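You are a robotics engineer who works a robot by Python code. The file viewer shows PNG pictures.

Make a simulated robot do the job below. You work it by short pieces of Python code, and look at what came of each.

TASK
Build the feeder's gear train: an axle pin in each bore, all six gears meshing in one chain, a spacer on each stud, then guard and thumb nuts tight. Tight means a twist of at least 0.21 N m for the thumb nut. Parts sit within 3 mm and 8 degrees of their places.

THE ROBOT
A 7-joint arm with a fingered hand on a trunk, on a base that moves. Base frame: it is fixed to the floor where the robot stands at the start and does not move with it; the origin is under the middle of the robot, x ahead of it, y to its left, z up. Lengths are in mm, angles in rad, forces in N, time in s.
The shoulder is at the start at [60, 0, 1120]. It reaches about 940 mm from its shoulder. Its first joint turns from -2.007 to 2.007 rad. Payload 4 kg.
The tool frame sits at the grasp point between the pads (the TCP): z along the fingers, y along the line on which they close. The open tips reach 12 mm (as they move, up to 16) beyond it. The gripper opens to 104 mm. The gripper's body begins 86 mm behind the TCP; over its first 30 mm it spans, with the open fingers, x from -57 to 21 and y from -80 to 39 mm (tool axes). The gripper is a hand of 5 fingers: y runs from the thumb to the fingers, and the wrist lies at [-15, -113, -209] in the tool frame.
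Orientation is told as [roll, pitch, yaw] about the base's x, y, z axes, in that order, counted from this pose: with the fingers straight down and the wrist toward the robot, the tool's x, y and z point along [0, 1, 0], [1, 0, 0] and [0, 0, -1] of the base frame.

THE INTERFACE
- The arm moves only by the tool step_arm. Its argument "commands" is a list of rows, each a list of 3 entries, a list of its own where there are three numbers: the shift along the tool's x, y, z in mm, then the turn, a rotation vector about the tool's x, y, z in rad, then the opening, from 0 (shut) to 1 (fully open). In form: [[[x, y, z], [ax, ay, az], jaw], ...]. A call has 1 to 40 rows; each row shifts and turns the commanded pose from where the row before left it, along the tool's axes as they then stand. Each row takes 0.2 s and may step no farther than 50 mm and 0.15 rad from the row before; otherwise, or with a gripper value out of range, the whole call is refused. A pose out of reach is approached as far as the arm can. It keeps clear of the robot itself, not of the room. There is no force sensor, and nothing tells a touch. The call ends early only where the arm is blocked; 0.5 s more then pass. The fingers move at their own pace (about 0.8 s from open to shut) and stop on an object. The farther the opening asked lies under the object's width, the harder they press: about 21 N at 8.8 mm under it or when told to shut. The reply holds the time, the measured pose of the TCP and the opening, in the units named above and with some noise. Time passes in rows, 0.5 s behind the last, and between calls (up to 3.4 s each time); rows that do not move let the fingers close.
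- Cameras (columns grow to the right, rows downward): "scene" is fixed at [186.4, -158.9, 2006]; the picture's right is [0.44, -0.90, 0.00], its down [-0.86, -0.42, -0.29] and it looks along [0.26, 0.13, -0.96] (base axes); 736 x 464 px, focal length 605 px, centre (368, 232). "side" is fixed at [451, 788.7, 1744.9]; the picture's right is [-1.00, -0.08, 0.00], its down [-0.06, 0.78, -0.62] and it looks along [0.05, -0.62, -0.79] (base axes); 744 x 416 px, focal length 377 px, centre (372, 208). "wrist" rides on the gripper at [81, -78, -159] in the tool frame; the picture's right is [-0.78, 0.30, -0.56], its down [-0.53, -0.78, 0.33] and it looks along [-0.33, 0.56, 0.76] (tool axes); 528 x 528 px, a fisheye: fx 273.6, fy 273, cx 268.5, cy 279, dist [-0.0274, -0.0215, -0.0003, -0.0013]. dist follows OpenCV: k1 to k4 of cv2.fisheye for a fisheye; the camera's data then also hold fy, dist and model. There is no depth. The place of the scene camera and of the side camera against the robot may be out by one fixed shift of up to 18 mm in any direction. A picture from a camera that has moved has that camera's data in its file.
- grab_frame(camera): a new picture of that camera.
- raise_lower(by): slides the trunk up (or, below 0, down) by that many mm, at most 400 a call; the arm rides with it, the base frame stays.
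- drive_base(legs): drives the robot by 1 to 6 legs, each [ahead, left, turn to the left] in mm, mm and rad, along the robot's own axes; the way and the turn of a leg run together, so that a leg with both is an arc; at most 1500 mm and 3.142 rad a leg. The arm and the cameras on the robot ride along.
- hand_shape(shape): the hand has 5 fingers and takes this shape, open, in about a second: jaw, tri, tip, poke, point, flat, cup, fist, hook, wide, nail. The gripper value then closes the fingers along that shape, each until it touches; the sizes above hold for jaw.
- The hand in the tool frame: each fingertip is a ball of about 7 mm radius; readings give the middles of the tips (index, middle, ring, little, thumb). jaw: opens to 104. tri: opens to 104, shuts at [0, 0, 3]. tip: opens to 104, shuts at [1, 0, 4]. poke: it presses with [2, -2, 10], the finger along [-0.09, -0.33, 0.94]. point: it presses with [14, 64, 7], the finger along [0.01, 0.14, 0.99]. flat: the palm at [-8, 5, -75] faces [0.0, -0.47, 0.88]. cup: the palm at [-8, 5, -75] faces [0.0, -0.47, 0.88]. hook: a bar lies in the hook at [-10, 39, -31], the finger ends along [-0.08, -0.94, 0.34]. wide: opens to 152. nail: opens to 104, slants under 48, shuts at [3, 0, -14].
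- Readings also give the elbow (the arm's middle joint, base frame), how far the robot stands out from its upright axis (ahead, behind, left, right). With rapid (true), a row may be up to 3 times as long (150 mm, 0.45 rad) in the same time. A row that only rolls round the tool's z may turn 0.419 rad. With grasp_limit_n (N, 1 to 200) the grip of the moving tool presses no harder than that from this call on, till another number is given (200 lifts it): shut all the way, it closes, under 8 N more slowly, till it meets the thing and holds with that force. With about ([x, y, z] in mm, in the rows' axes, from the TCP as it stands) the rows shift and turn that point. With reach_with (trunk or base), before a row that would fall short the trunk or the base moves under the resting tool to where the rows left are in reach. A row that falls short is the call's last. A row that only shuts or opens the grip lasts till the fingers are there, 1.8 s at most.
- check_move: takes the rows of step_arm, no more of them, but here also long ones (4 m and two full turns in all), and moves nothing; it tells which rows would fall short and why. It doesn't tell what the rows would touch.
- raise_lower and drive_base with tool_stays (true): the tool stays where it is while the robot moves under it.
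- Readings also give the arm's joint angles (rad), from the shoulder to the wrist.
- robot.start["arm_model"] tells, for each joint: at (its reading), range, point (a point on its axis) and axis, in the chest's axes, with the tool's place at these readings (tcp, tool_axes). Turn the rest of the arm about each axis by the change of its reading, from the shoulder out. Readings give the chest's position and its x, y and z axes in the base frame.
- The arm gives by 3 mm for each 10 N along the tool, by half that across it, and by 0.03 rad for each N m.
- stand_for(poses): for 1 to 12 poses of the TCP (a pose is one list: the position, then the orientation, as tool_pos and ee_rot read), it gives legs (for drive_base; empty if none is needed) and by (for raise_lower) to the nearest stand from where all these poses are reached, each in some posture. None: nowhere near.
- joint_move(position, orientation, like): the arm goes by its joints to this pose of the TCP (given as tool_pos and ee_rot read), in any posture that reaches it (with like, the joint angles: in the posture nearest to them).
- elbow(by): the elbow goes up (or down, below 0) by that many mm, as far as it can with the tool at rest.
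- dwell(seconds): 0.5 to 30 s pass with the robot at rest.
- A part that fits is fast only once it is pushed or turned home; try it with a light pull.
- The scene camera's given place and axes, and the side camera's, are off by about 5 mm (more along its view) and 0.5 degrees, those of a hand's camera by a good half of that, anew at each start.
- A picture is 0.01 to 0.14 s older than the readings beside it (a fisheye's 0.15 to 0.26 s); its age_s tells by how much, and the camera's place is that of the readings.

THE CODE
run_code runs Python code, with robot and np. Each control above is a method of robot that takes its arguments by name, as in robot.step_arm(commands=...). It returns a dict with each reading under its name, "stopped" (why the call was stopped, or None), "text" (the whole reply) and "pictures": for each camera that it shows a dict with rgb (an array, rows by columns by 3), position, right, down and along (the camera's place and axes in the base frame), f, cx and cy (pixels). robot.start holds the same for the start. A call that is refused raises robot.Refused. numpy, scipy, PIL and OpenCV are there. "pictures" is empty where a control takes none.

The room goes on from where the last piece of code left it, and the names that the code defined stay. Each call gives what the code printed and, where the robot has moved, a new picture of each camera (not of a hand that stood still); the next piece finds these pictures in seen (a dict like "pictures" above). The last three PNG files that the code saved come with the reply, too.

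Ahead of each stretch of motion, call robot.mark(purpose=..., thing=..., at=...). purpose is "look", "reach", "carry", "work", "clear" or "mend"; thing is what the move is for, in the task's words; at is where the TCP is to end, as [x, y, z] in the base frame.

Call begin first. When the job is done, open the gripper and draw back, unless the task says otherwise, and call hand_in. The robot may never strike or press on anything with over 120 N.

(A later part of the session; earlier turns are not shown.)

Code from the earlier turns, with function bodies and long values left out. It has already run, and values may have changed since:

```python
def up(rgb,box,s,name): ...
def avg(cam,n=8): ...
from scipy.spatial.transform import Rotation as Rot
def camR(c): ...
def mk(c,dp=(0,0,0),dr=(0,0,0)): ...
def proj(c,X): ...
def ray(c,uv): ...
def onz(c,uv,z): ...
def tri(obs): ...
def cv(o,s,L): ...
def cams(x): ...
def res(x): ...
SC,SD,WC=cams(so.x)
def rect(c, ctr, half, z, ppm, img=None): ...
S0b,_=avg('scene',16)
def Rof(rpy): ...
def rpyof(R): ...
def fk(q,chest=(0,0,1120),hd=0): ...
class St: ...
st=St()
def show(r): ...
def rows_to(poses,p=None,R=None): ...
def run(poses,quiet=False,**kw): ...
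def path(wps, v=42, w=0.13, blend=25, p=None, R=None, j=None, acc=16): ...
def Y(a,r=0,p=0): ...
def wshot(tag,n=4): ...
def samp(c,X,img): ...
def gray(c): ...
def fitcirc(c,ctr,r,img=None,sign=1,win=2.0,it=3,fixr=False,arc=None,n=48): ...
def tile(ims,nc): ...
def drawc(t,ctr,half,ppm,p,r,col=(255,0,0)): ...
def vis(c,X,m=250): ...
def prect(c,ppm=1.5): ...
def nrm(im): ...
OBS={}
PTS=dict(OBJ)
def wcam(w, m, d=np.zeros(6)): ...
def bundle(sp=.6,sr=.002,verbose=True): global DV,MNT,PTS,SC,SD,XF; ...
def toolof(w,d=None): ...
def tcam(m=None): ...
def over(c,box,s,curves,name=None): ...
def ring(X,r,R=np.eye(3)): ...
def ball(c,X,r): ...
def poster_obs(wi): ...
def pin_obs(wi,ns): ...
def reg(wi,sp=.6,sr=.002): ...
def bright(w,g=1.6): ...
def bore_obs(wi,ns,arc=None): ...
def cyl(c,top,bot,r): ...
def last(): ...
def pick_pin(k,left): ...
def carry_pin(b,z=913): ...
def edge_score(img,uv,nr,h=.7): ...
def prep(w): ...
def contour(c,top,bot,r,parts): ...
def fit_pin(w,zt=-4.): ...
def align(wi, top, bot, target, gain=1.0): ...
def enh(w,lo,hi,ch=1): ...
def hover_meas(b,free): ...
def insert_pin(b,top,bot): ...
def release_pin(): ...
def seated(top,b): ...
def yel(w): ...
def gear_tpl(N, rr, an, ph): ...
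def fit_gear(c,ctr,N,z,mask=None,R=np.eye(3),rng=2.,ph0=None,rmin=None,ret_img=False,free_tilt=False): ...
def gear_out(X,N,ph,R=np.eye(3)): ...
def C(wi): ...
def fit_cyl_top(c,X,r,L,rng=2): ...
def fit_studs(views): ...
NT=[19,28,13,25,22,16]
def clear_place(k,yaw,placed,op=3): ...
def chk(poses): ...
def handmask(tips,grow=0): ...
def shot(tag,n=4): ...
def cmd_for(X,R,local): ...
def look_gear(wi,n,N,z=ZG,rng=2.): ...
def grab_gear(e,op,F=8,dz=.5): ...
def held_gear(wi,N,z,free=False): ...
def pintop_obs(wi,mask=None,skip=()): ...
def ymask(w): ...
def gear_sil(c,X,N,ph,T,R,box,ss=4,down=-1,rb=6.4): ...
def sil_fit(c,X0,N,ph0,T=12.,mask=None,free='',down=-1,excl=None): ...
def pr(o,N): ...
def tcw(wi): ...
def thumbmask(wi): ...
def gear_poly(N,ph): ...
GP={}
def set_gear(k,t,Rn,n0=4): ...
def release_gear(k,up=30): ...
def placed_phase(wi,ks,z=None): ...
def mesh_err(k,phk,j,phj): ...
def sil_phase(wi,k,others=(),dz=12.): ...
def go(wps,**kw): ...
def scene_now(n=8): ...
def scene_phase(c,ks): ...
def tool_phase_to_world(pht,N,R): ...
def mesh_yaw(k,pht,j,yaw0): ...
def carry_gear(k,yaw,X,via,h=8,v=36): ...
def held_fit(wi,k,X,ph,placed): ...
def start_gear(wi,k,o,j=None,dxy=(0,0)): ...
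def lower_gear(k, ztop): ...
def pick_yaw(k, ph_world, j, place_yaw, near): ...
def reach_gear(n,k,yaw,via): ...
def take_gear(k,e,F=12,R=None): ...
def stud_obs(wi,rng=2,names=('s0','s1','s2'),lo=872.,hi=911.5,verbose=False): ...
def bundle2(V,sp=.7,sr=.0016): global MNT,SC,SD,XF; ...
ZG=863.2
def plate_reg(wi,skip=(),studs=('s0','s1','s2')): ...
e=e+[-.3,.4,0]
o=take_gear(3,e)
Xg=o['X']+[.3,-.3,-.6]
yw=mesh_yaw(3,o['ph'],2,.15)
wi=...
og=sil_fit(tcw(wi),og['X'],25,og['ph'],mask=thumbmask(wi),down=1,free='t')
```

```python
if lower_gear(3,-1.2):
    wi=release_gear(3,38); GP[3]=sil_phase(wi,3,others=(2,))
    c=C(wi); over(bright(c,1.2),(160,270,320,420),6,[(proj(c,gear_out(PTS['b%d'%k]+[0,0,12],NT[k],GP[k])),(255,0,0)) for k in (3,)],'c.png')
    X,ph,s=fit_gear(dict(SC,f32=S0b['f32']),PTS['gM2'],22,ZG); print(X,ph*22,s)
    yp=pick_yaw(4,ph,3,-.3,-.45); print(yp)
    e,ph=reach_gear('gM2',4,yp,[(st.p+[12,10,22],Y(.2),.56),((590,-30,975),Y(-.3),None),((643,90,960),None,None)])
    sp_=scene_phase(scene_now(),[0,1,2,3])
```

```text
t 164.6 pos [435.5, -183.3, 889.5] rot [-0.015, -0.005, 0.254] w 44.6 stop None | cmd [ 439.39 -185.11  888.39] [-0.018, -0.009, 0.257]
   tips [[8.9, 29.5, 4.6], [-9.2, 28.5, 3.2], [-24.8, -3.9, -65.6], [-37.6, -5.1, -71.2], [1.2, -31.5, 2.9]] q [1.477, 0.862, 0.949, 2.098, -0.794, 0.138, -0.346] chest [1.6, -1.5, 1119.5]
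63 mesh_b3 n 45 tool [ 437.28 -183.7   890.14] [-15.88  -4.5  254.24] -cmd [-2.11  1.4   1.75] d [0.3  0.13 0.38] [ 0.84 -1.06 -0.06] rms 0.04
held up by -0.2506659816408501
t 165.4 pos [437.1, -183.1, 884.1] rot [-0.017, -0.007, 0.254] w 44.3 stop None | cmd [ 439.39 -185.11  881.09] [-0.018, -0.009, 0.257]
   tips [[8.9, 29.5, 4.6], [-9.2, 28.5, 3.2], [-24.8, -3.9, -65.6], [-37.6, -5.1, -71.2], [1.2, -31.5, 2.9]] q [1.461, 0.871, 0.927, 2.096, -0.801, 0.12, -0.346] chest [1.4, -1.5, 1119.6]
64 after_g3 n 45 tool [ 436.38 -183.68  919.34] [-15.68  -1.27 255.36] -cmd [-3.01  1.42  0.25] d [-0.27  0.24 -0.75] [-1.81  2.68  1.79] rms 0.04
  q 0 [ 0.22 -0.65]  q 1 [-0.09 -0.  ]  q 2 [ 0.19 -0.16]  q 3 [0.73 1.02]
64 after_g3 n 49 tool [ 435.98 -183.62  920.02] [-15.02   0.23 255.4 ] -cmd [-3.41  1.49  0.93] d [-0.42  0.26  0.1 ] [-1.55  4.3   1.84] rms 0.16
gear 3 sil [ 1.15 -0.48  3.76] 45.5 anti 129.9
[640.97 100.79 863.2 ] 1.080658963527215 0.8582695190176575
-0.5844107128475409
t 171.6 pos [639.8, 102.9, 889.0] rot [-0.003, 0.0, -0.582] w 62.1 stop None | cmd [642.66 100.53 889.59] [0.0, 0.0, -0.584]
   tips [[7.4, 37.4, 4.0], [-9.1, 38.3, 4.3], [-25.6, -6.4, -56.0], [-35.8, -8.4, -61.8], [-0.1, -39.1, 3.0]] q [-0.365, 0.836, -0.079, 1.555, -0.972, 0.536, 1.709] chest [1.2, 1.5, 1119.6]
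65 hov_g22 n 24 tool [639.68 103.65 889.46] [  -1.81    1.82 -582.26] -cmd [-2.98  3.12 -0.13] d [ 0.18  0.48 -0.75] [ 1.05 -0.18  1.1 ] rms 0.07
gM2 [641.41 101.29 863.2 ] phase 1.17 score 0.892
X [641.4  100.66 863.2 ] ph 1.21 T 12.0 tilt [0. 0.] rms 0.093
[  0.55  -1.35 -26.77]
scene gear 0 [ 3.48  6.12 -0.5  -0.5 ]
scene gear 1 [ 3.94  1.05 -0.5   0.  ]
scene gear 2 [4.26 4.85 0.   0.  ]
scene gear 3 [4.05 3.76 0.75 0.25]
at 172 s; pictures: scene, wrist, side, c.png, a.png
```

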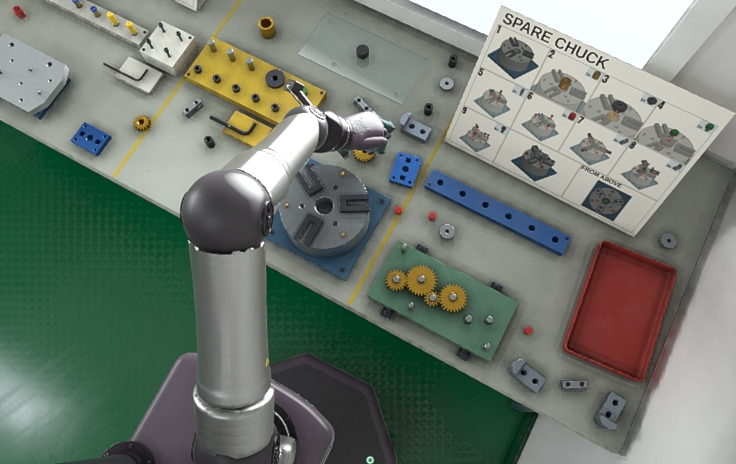

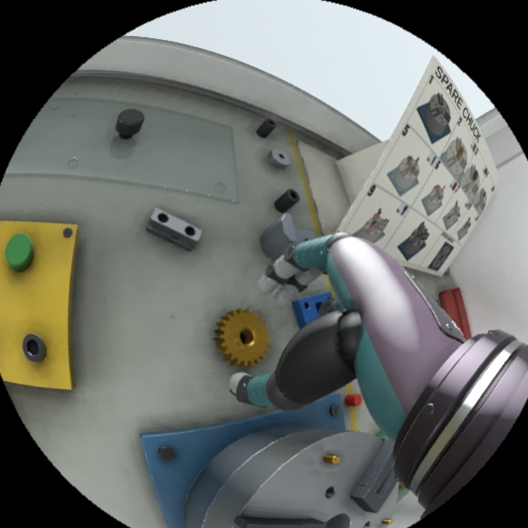

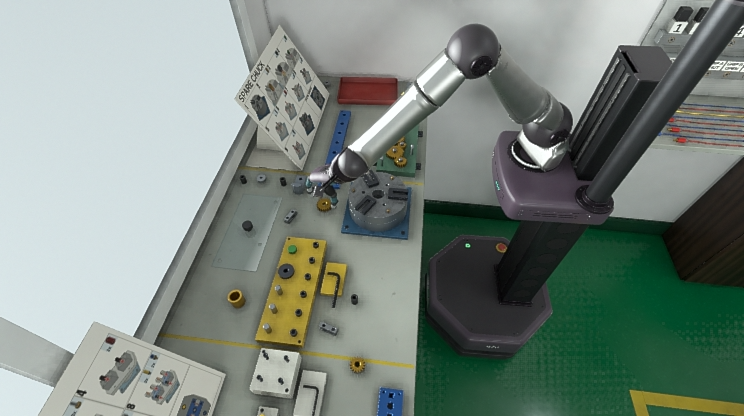

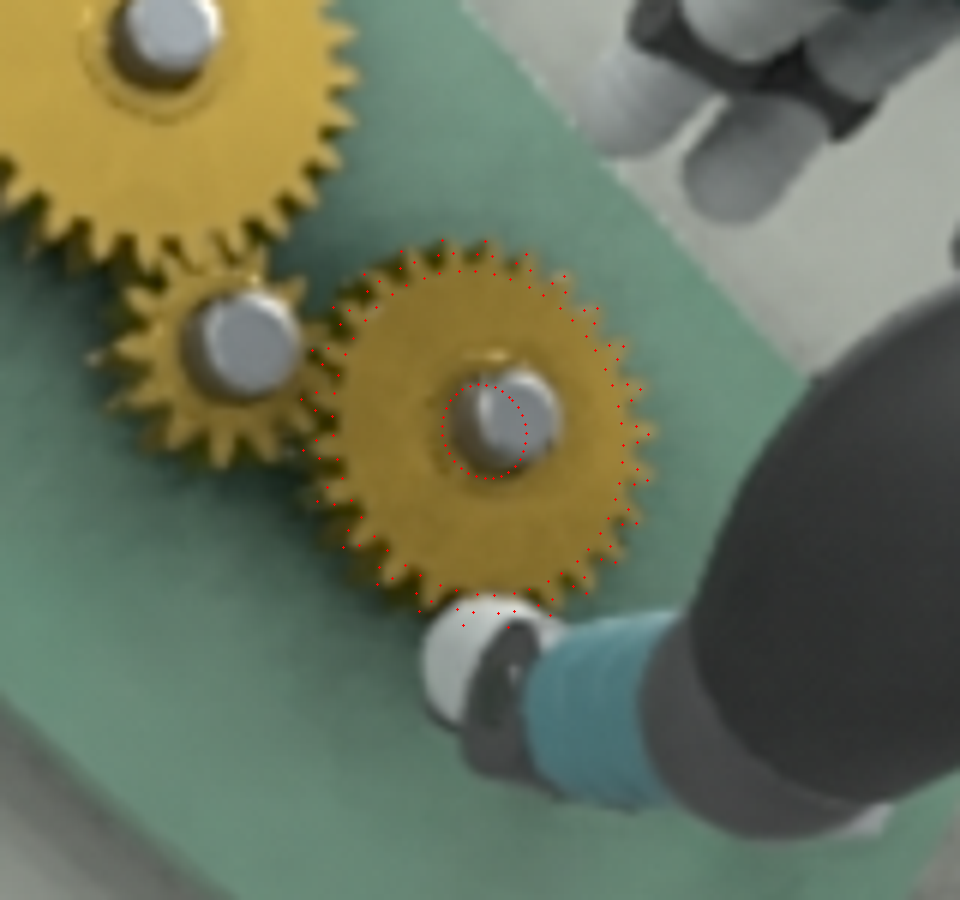

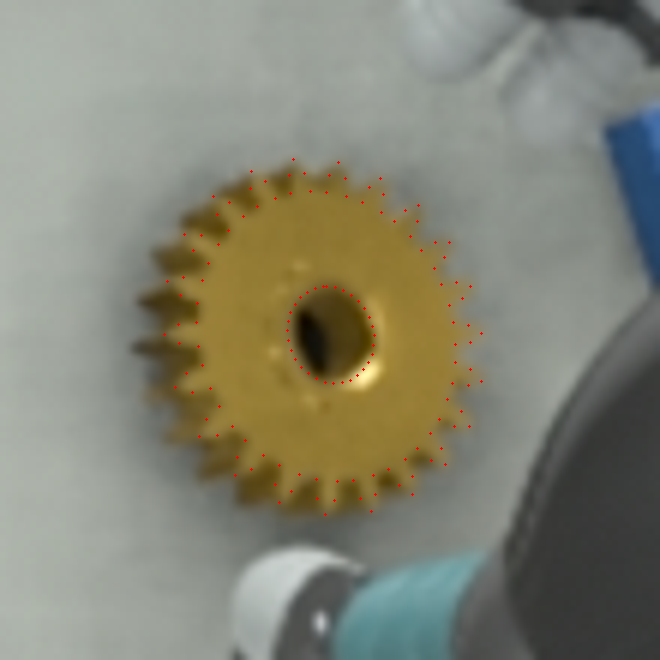

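```python
GP[3]=3.76/25
o=take_gear(4,e+[0,-.2,0]); Xg=o['X']+[.3,-.3,-.6]; yw=mesh_yaw(4,o['ph'],3,-.3); print(yw)
if st.last['gripper_width']>37 and o['rms']<.08:
    wi=carry_gear(4,yw,Xg,[(st.p+[2,-8,50],None,0),((620,30,968),Y(-.5),0),((560,-90,960),Y(-.4),0),((430,-215,950),Y(yw),0)],v=30)
    plate_reg(wi,skip=(4,5)); og=held_fit(wi,4,Xg,o['ph'],[0,1,2,3])
```

```text
t 173.8 pos [640.8, 101.2, 861.3] rot [-0.001, -0.002, -0.582] w 41.1 stop None | cmd [643.21  98.97 859.6 ] [0.0, 0.0, -0.584]
   tips [[7.9, 28.2, 3.9], [-8.3, 28.3, 3.6], [-25.2, -6.9, -61.4], [-35.4, -7.7, -66.9], [-0.2, -26.6, 3.3]] q [-0.391, 0.899, -0.122, 1.545, -1.0, 0.485, 1.773] chest [1.0, 1.5, 1119.6]
66 grip_g22 n 32 tool [641.07 101.25 861.2 ] [  -0.76   -1.02 -582.86] -cmd [-2.14  2.27  1.6 ] d [ 0.16  0.3  -0.44] [ 1.25 -0.94  0.71] rms 0.08
X [-0.39  2.12 -0.6 ] ph 0.29 T 12.0 tilt [0. 0.] rms 0.09
t 175.2 pos [639.1, 102.5, 885.5] rot [-0.003, 0.0, -0.582] w 40.5 stop None | cmd [643.21  98.97 883.6 ] [0.0, 0.0, -0.584]
   tips [[7.9, 28.2, 3.9], [-8.3, 28.2, 2.3], [-25.5, -5.1, -65.1], [-37.3, -5.4, -70.3], [-0.2, -26.6, 3.3]] q [-0.374, 0.85, -0.096, 1.553, -0.969, 0.522, 1.714] chest [1.3, 1.6, 1119.6]
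67 lift_g22 n 40 tool [640.44 101.42 882.54] [  -2.49    0.82 -582.09] -cmd [-2.77  2.44 -1.06] d [ 0.24  0.52 -0.5 ] [ 1.26 -0.59 -0.03] rms 0.12
X [ 0.1   1.65 -0.6 ] ph 0.05 T 12.0 tilt [0.5 0.3] rms 0.038
X [ 0.25  1.46 -0.88] ph 0.06 T 12.0 tilt [0. 0.] rms 0.038
X [ 0.14  1.59 -0.6 ] ph 0.05 T 12.0 tilt [0. 0.] rms 0.039
-0.3783593589476266
t 180.1 pos [410.8, -225.9, 913.9] rot [0.0, 0.003, -0.382] w 40.5 stop None | cmd [ 414.11 -227.53  912.29] [0.0, 0.0, -0.378]
   tips [[7.9, 28.2, 3.9], [-8.3, 28.2, 2.3], [-25.5, -5.1, -65.1], [-37.3, -5.4, -70.3], [-0.2, -26.6, 3.3]] q [0.581, 0.45, -0.122, 2.222, -0.976, -0.272, 0.74] chest [1.3, 0.4, 1120.1]
68 hov_b4 n 34 tool [ 410.54 -226.07  913.84] [  -3.04    4.27 -383.43] -cmd [-3.57  1.46  1.55] d [-0.78  0.12 -0.07] [-0.92  0.78 -1.01] rms 0.03
  q 0 [-0.29 -0.2 ]  q 1 [-0.53  0.7 ]  q 2 [-0.16  0.84]  q 3 [0.31 1.86]
68 hov_b4 n 38 tool [ 410.56 -226.64  914.81] [  -3.67    6.82 -382.17] -cmd [-3.55  0.89  2.52] d [-0.49 -0.56  1.04] [-0.56  3.37  0.26] rms 0.22
  q 0 [-0.25 -0.49]  q 1 [-0.33  0.23]  q 2 [-0.03  0.15]  q 3 [0.57 1.04]
   s0 [-0.54 -0.07]   s1 [0.25 0.64]
68 hov_b4 n 40 tool [ 410.45 -226.77  915.28] [  -3.79    8.01 -381.79] -cmd [-3.66  0.76  2.99] d [-0.44 -0.76  1.59] [-0.22  4.53  0.65] rms 0.22
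X [ 0.85  1.56 -1.2 ] ph 0.34 T 12.0 tilt [ 1.1 -2.1] rms 0.054
X [ 1.25  0.71 -2.65] ph 0.1 T 12.0 tilt [0. 0.] rms 0.055
X [ 0.66  1.39 -1.2 ] ph 0.08 T 12.0 tilt [0. 0.] rms 0.057
err [  1.08   0.08 -31.87]
at 180 s; pictures: scene, wrist, side, b.png, a.png
```

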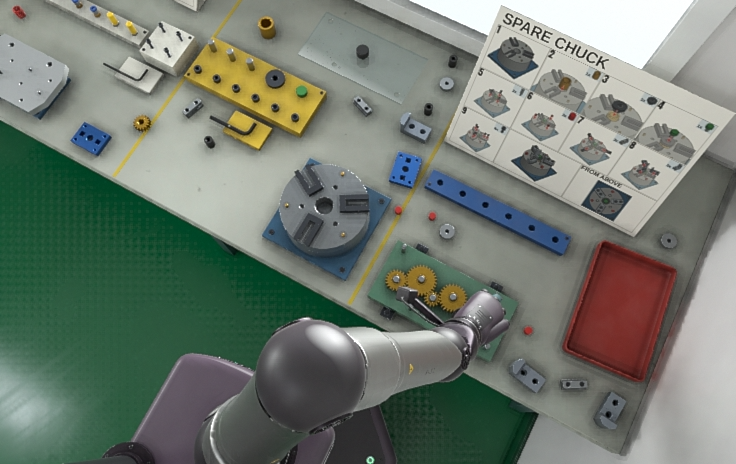

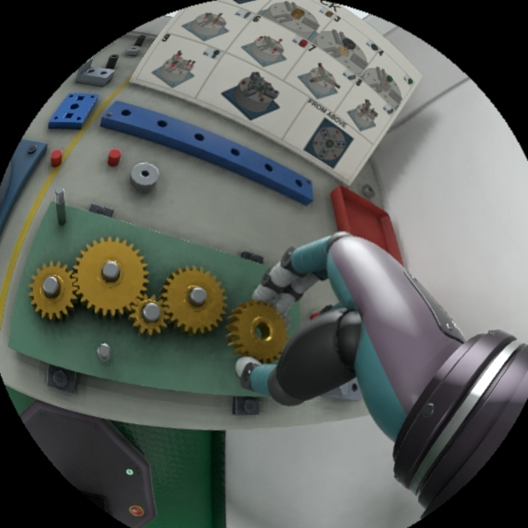

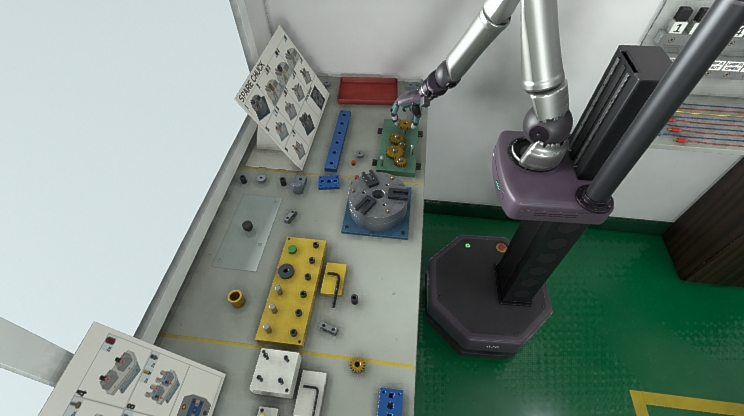

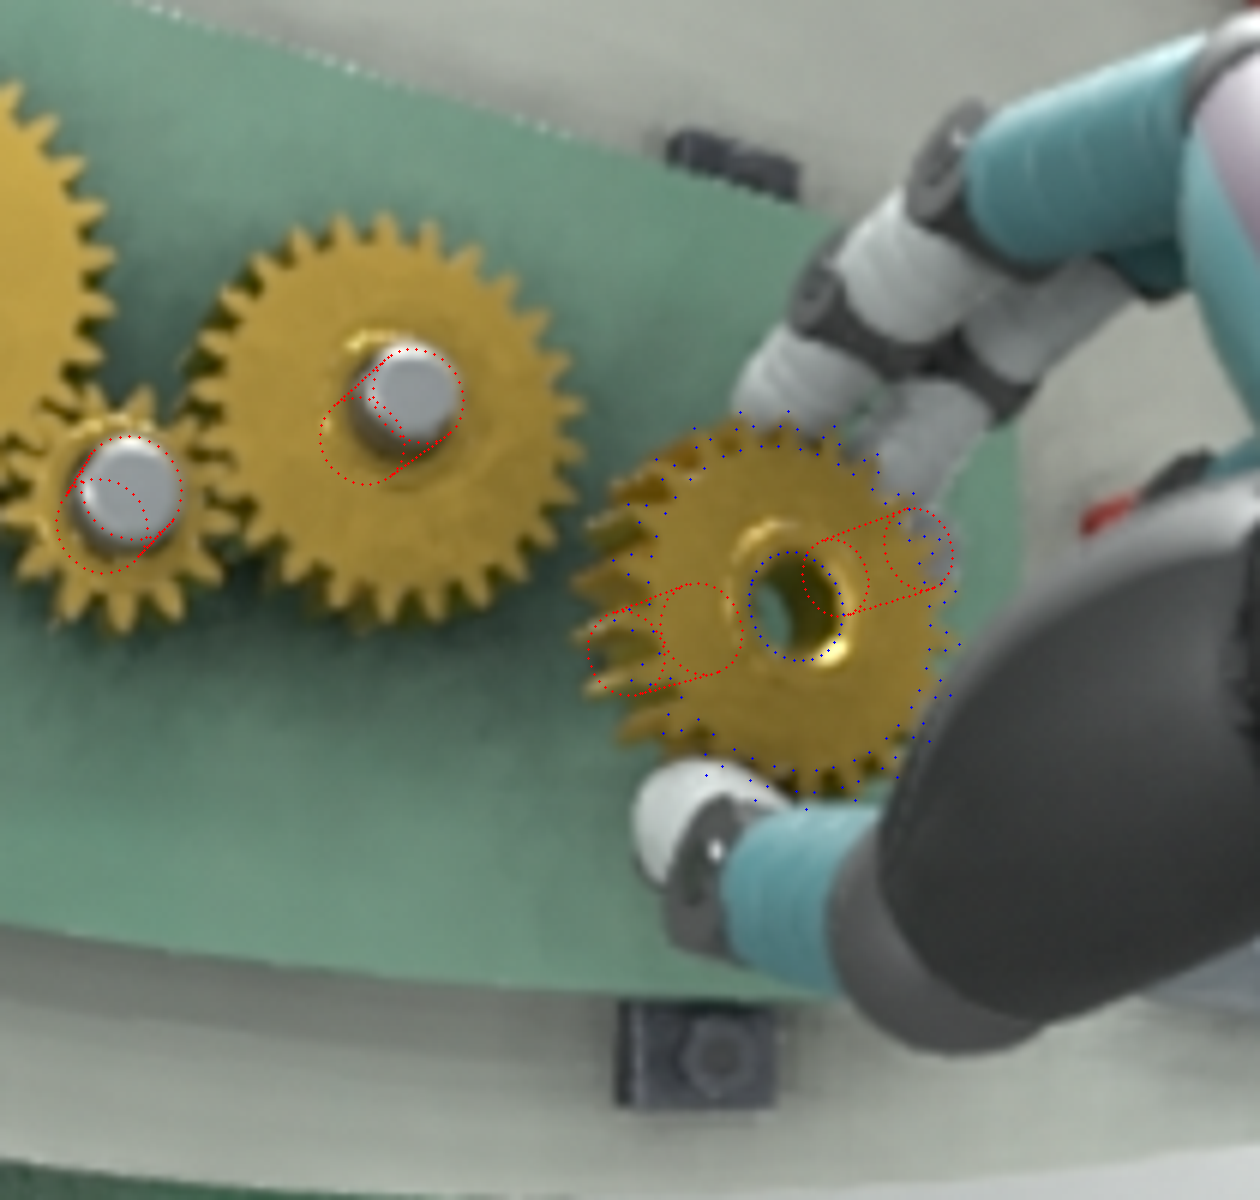

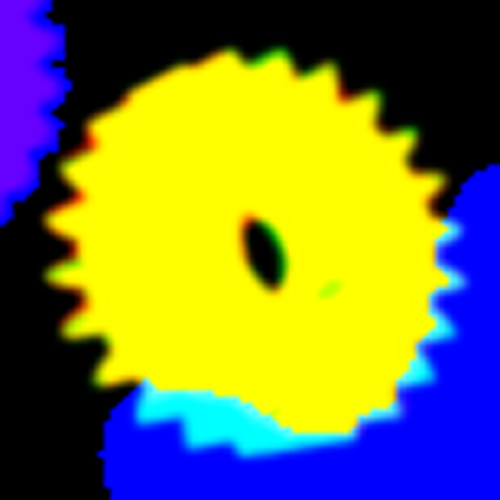

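```python
del OBS[wi,'q3']; reg(wi); PTS['q3']=PTS['q3']+[.5,1.4,0]
GP[3]=sil_phase(wi,3,others=(2,4))
og=held_fit(wi,4,Xg,o['ph'],[0,1,2,3])
t,Rn=start_gear(wi,4,og,3,(.1,0))
```

```text
68 hov_b4 n 39 tool [ 410.67 -226.62  914.6 ] [  -3.42    6.37 -382.24] -cmd [-3.44  0.91  2.31] d [-0.45 -0.55  0.81] [-0.49  2.86  0.19] rms 0.2
gear 3 sil [ 1.11 -0.36  3.88] 30.7 anti 139.5
X [ 0.85  1.56 -1.2 ] ph 0.34 T 12.0 tilt [ 1.1 -2.1] rms 0.054
X [ 1.25  0.71 -2.65] ph 0.1 T 12.0 tilt [0. 0.] rms 0.055
X [ 0.66  1.39 -1.2 ] ph 0.08 T 12.0 tilt [0. 0.] rms 0.057
err [  0.85  -0.06 -31.2 ]
mesh err (rad of a tooth period 6.28) -0.0050376083295766705
t 181.3 pos [411.9, -226.0, 898.6] rot [0.004, 0.0, -0.382] w 40.5 stop None | cmd [ 414.98 -227.61  897.08] [0.003, -0.006, -0.379]
   tips [[7.9, 28.2, 3.9], [-8.3, 28.2, 2.3], [-25.5, -5.1, -65.1], [-37.3, -5.4, -70.3], [-0.2, -26.6, 3.3]] q [0.536, 0.504, -0.175, 2.224, -0.883, -0.332, 0.661] chest [1.4, 0.3, 1120.1]
69 on_b4 n 34 tool [ 411.14 -226.16  898.24] [   4.08   -0.79 -382.99] -cmd [-3.84  1.44  1.16] d [-0.4   0.36  0.01] [ 0.65  0.17 -0.42] rms 0.04
  q 0 [-0.7  -0.72]  q 1 [-0.75  0.28]  q 2 [-0.53  0.52]  q 3 [-0.54  0.25]
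69 on_b4 n 38 tool [ 411.45 -226.2   898.85] [   3.46    0.93 -383.25] -cmd [-3.53  1.4   1.77] d [0.23 0.32 0.7 ] [ 0.72  2.   -0.67] rms 0.15
at 181 s; pictures: scene, wrist, side, b.png, a.png
```

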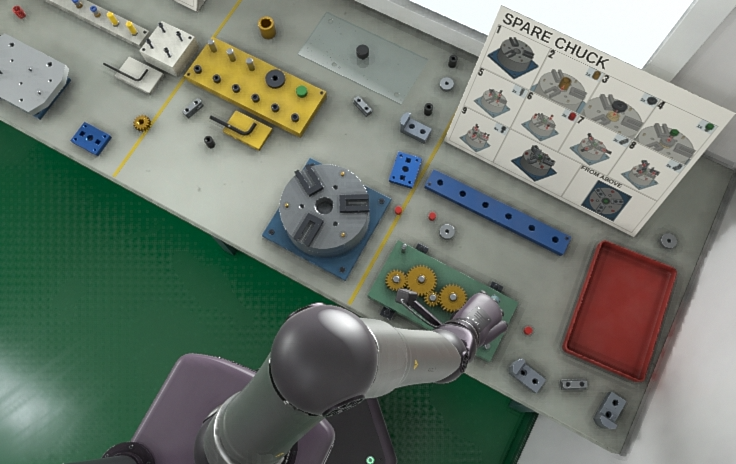

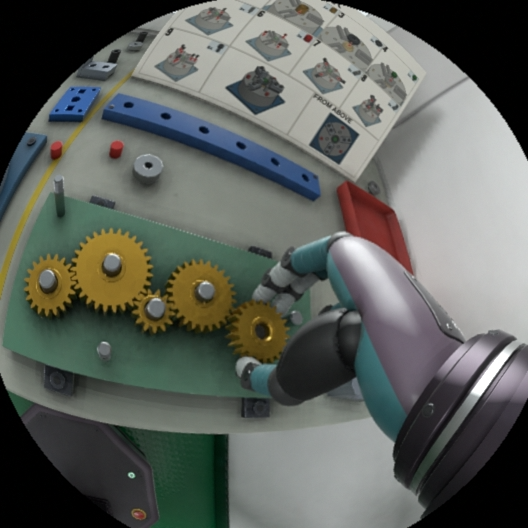

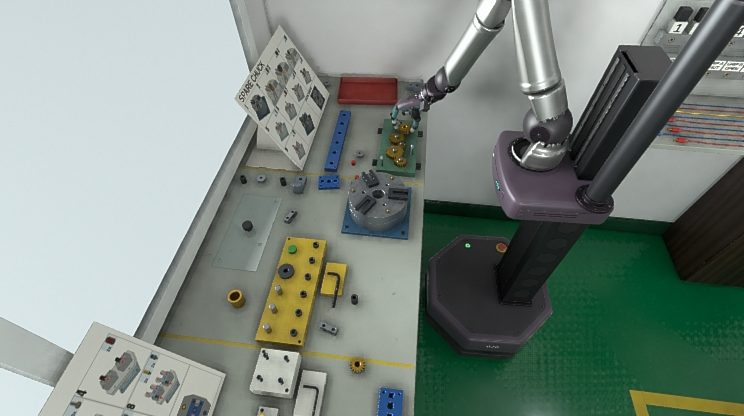

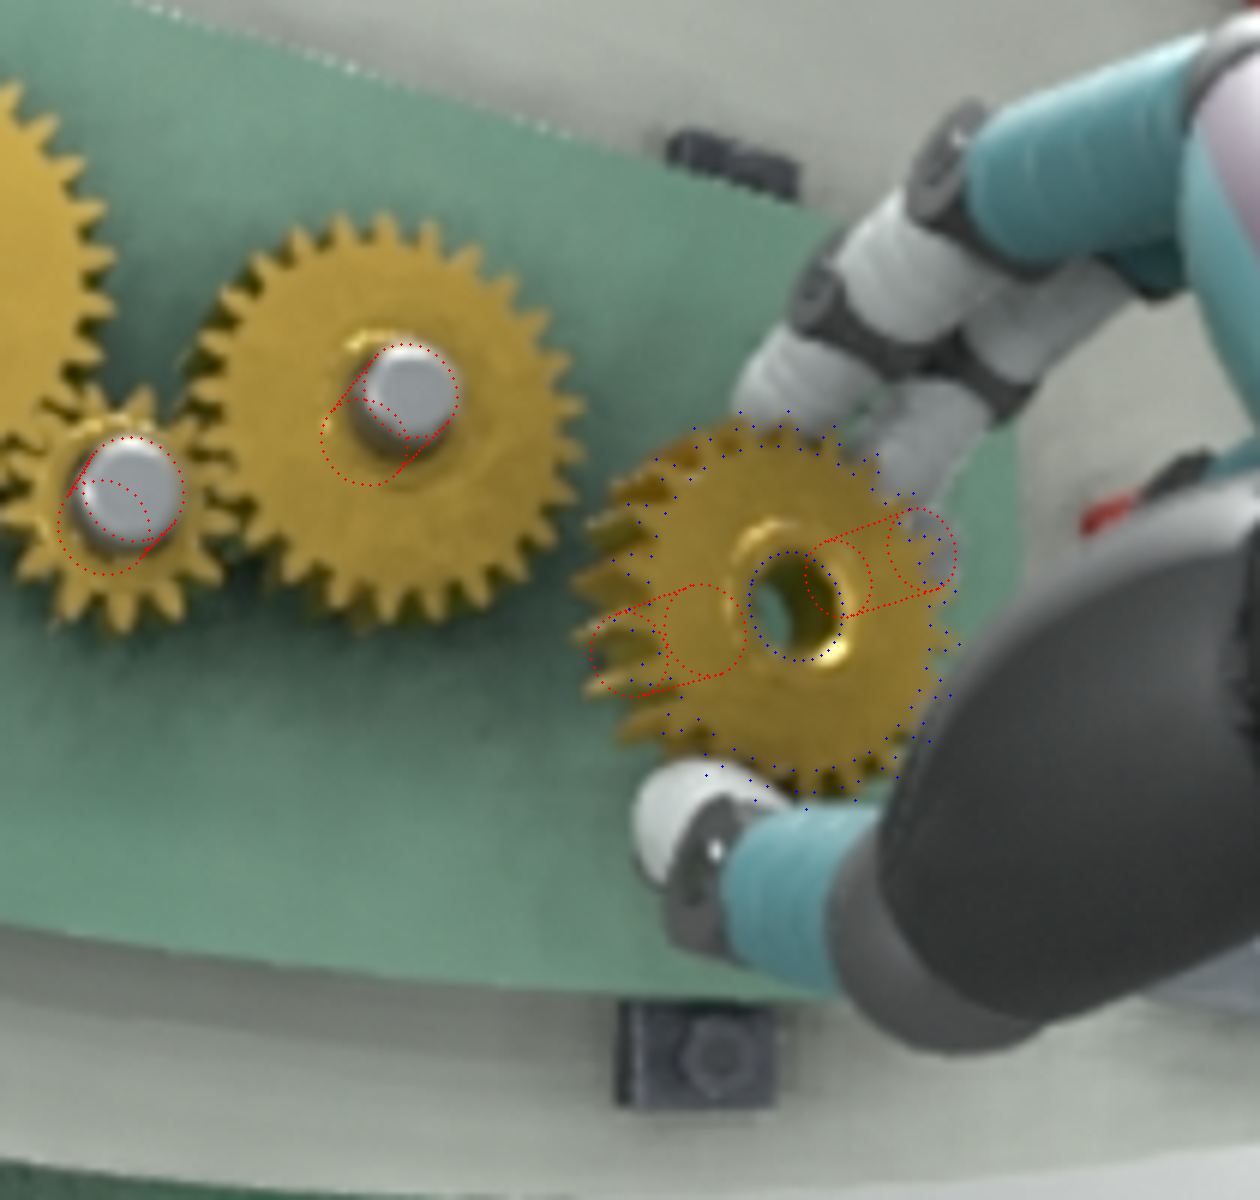

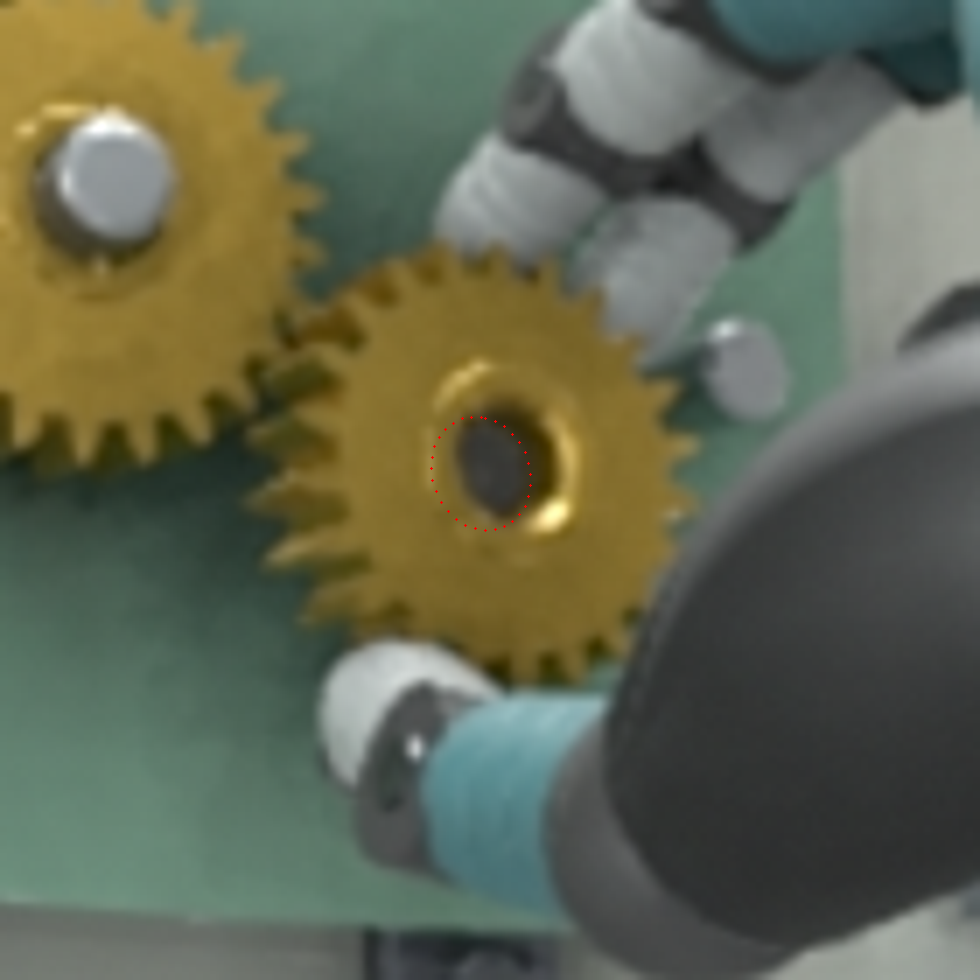

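```python
if lower_gear(4,-1.2):
    wi=release_gear(4,40); GP[4]=sil_phase(wi,4,others=(3,))
    c=C(wi); over(bright(c,1.2),(150,250,310,400),6,[(proj(c,gear_out(PTS['b%d'%k]+[0,0,12],NT[k],GP[k])),(255,0,0)) for k in (4,)],'c.png')
    X,ph,s=fit_gear(C(58),PTS['gS2']+[0,-3,0],16,ZG,rng=3); print(X,ph*16,s); PTS['gS2']=X+[0,1,0]
    yp=pick_yaw(5,ph,4,0.,.25); print(yp)
    e,ph=reach_gear('gS2',5,yp,[(st.p+[5,8,22],Y(-.35),.48),((440,-20,980),Y(-.15),None),((465,240,980),Y(.1),None),((490,505,945),None,None)])
    sp_=scene_phase(scene_now(),[0,1,2,3,4])
```

```text
t 182.6 pos [412.3, -225.9, 889.7] rot [0.006, -0.001, -0.382] w 37.7 stop None | cmd [ 414.98 -227.61  888.62] [0.003, -0.006, -0.379]
   tips [[9.2, 27.6, 4.4], [-8.9, 27.0, 3.2], [-24.6, -3.6, -65.5], [-37.3, -5.4, -70.3], [-0.9, -27.8, 2.7]] q [0.515, 0.538, -0.195, 2.22, -0.841, -0.358, 0.628] chest [1.4, 0.3, 1120.1]
70 mesh_b4 n 33 tool [ 411.79 -225.55  889.69] [   3.36   -0.06 -383.73] -cmd [-3.19  2.06  1.08] d [-0.42  0.07 -0.14] [ 0.24  0.81 -0.79] rms 0.03
held up by -0.6941689318738327
t 183.6 pos [412.4, -225.2, 884.6] rot [0.004, -0.002, -0.385] w 37.7 stop None | cmd [ 414.98 -227.61  881.32] [0.003, -0.006, -0.379]
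   tips [[9.2, 27.6, 4.4], [-8.9, 27.0, 3.2], [-24.6, -3.6, -65.5], [-37.3, -5.4, -70.3], [-0.9, -27.8, 2.7]] q [0.501, 0.557, -0.209, 2.218, -0.813, -0.375, 0.607] chest [1.0, 0.4, 1120.2]
71 after_g4 n 35 tool [ 411.12 -225.36  922.51] [   2.65   -1.84 -384.25] -cmd [-3.86  2.24  1.19] d [-0.75  0.39  0.38] [-0.39 -1.43 -0.27] rms 0.04
  q 0 [-0.13 -0.08]  q 1 [-0.42  0.71]  q 2 [-0.14  0.81]  q 3 [0.17 0.61]  q 4 [0.38 0.58]
71 after_g4 n 40 tool [ 411.12 -225.76  923.  ] [   2.45   -0.54 -383.33] -cmd [-3.87  1.84  1.68] d [-0.65 -0.1   0.95] [-0.08 -0.15  0.65] rms 0.14
gear 4 sil [ 0.62 -0.86  1.28] 24.2 anti 114.6
[494.79 548.3  863.2 ] 0.9549668135429961 0.8724973533971137
0.33900308917223687
t 191.2 pos [492.3, 549.4, 889.6] rot [-0.001, 0.002, 0.34] w 49.7 stop None | cmd [495.77 547.97 889.59] [0.0, 0.0, 0.339]
   tips [[9.0, 32.1, 3.9], [-7.9, 32.6, 3.8], [-24.8, -7.3, -54.9], [-35.9, -8.4, -60.9], [0.5, -32.8, 3.9]] q [-1.018, 1.051, -0.065, 1.105, -0.651, 0.55, 1.148] chest [1.2, 2.4, 1119.7]
72 hov_g16 unregistered; tool [491.33 550.17 890.18] [ -1.97   2.27 340.34] -cmd [-4.44  2.2   0.59]
gS2 [493.   548.86 863.2 ] phase 1.04 score 0.737
X [493.21 548.63 863.2 ] ph 1.06 T 12.0 tilt [0. 0.] rms 0.231
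[  0.16  -1.65 -27.49]
scene gear 0 [ 3.46  6.1  -0.5  -0.5 ]
scene gear 1 [ 3.83  1.05 -0.5   0.  ]
scene gear 2 [4.38 4.84 0.   0.  ]
scene gear 3 [3.92 3.77 0.75 0.25]
scene gear 4 [ 4.18  1.2   0.75 -0.25]
at 191 s; pictures: scene, wrist, side, c.png, a.png
```

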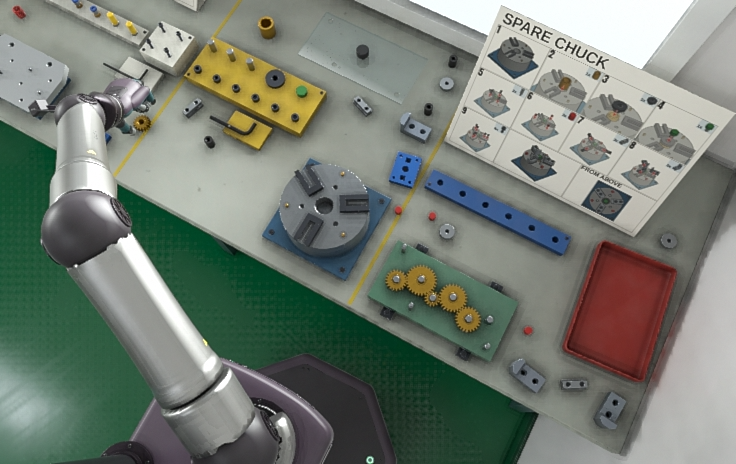

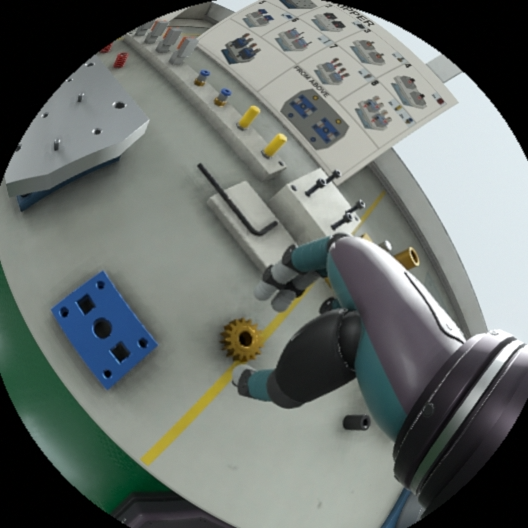

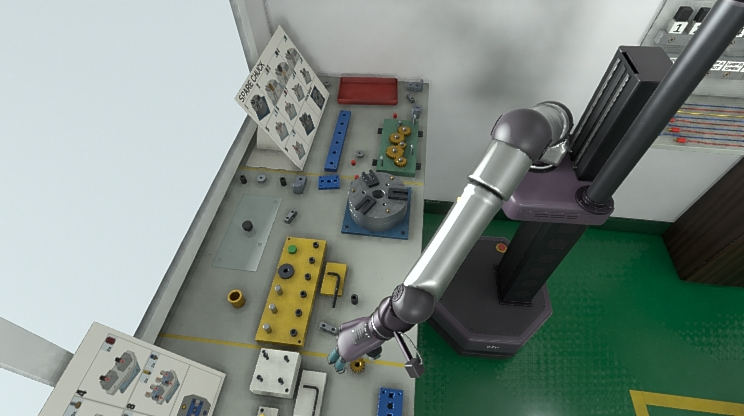

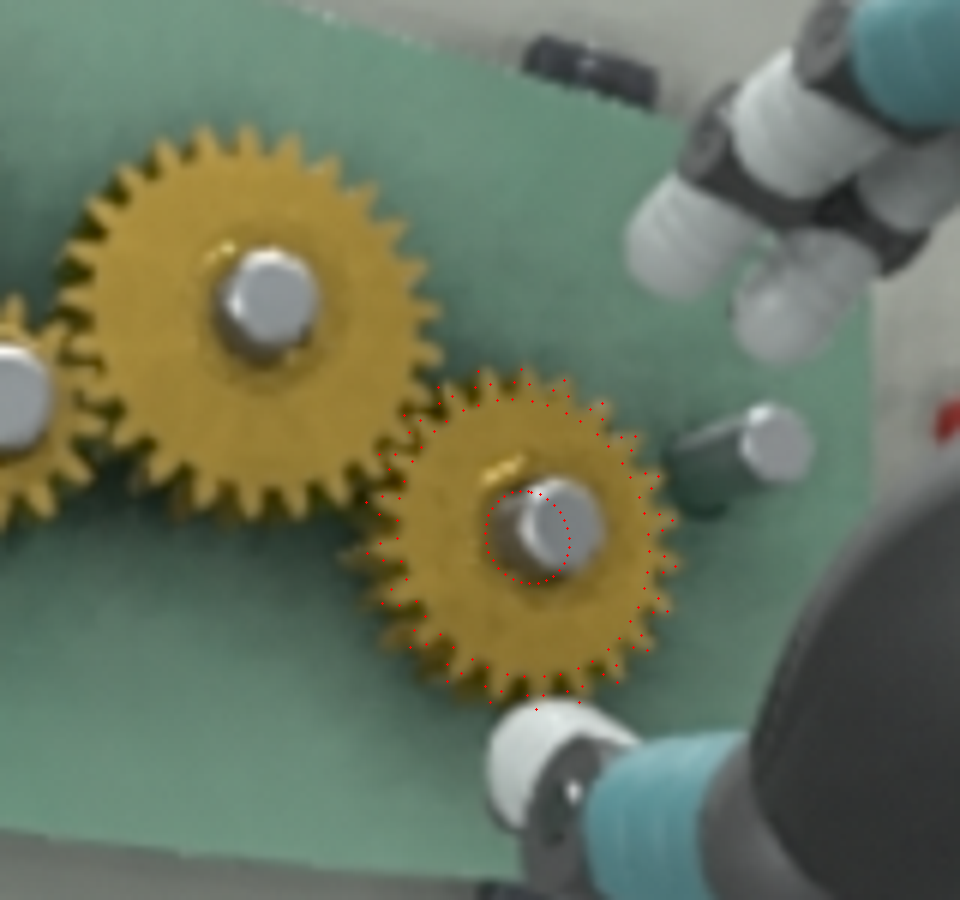

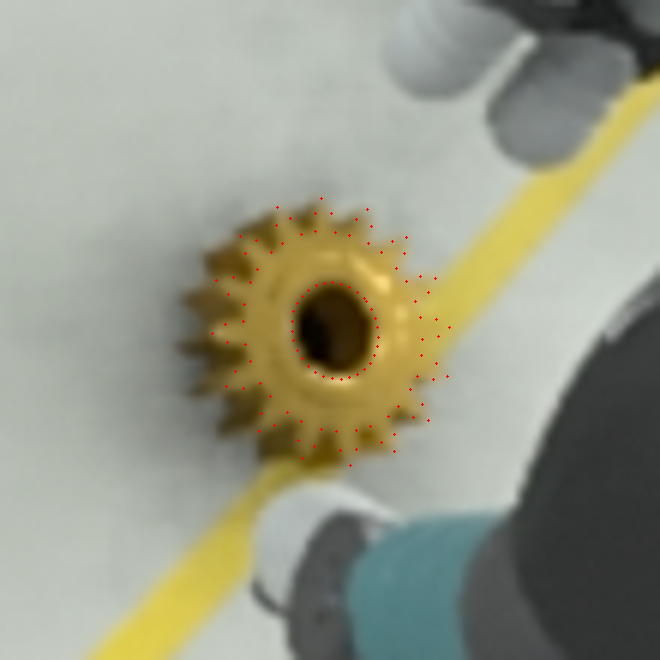

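```python
GP[4]=1.22/22
o=take_gear(5,e+[0,.3,0],F=11); Xg=np.r_[np.clip(o['X'][:2],[-2,0],[1,2.5]),-1.2]; yw=mesh_yaw(5,o['ph'],4,0.); print(yw)
if st.last['gripper_width']>25:
    wi=carry_gear(5,yw,Xg,[(st.p+[-2,-10,55],None,0),((480,430,975),Y(.3),0),((465,230,980),Y(.2),0),((445,-20,980),Y(.1),0),((433,-235,955),Y(yw),0)],v=36)
    plate_reg(wi,skip=(5,),studs=('s0','s1')); og=held_fit(wi,5,Xg,o['ph'],[0,1,2,3,4])
```

```text
t 193.8 pos [494.3, 550.0, 861.9] rot [0.002, 0.001, 0.341] w 31.0 stop None | cmd [495.93 546.62 859.6 ] [0.0, 0.0, 0.339]
   tips [[8.5, 21.6, 4.1], [-9.1, 22.3, 3.4], [-24.9, -5.5, -63.8], [-36.0, -7.1, -69.7], [-0.5, -20.7, 1.9]] q [-1.03, 1.103, -0.093, 1.1, -0.66, 0.501, 1.183] chest [1.1, 2.3, 1119.7]
73 grip_g16 unregistered; tool [494.66 549.31 861.92] [  0.38  -0.66 342.7 ] -cmd [-1.27  2.69  2.32]
X [-0.83  2.72 -0.6 ] ph 3.36 T 12.0 tilt [0. 0.] rms 0.19
t 196.1 pos [493.1, 549.0, 884.3] rot [0.0, 0.003, 0.341] w 29.9 stop None | cmd [495.93 546.62 883.6 ] [0.0, 0.0, 0.339]
   tips [[7.6, 21.7, 3.5], [-8.8, 20.9, 2.7], [-25.7, -4.8, -65.0], [-37.4, -4.1, -70.3], [-0.5, -20.7, 1.9]] q [-1.009, 1.054, -0.051, 1.114, -0.677, 0.541, 1.166] chest [1.6, 2.8, 1119.9]
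74 lift_g16 unregistered; tool [492.84 548.54 884.28] [  0.22   2.64 341.99] -cmd [-3.09  1.92  0.68]
X [-0.33  2.28 -0.6 ] ph 3.38 T 12.0 tilt [ 1.2 -1.2] rms 0.107
X [-0.35  2.04 -0.7 ] ph 3.21 T 12.0 tilt [0. 0.] rms 0.107
X [-0.4   2.09 -0.6 ] ph 3.21 T 12.0 tilt [0. 0.] rms 0.107
-0.07542241805431904
t 203.4 pos [425.6, -261.0, 913.0] rot [0.001, -0.002, -0.072] w 28.1 stop None | cmd [ 428.75 -262.14  912.3 ] [0.0, 0.0, -0.075]
   tips [[7.6, 21.7, 3.5], [-8.5, 21.1, 3.9], [-25.7, -4.8, -65.0], [-37.4, -4.1, -70.3], [0.5, -20.4, 3.5]] q [1.522, 0.745, 0.862, 2.042, -0.553, 0.113, -0.333] chest [0.8, -1.0, 1120.5]
75 hov_b5 n 43 tool [ 425.5  -260.73  913.66] [  0.81  -0.72 -71.94] -cmd [-3.25  1.42  1.37] d [ 0.3   0.05 -0.23] [0.35 0.75 0.47] rms 0.04
  q 0 [-0.27 -0.15]  q 1 [-0.46  0.67]  q 2 [-0.35  0.67]  q 3 [-0.12  0.42]  q 4 [-0.03  0.05]
75 hov_b5 n 48 tool [ 425.76 -261.01  913.6 ] [  0.97  -0.73 -71.3 ] -cmd [-2.99  1.13  1.31] d [ 0.5  -0.31 -0.28] [0.51 0.72 1.11] rms 0.12
  q 0 [-0.14 -0.46]  q 1 [-0.32  0.38]  q 2 [-0.18  0.38]  q 3 [0.06 0.14]  q 4 [ 0.2  -0.24]
   s0 [0.33 0.85]   s1 [0.1  0.16]
75 hov_b5 n 50 tool [ 425.82 -261.05  913.43] [  0.94  -1.18 -71.22] -cmd [-2.94  1.09  1.13] d [ 0.48 -0.34 -0.49] [0.44 0.28 1.19] rms 0.13
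X [ 1.37  1.3  -1.2 ] ph 3.61 T 12.0 tilt [ 1.1 -1.9] rms 0.077
X [ 1.69  0.6  -2.25] ph 3.39 T 12.0 tilt [0. 0.] rms 0.077
X [ 1.21  1.11 -1.2 ] ph 3.39 T 12.0 tilt [0. 0.] rms 0.078
err [  1.29  -1.78 -30.04]
at 203 s; pictures: scene, wrist, side, b.png, a.png
```

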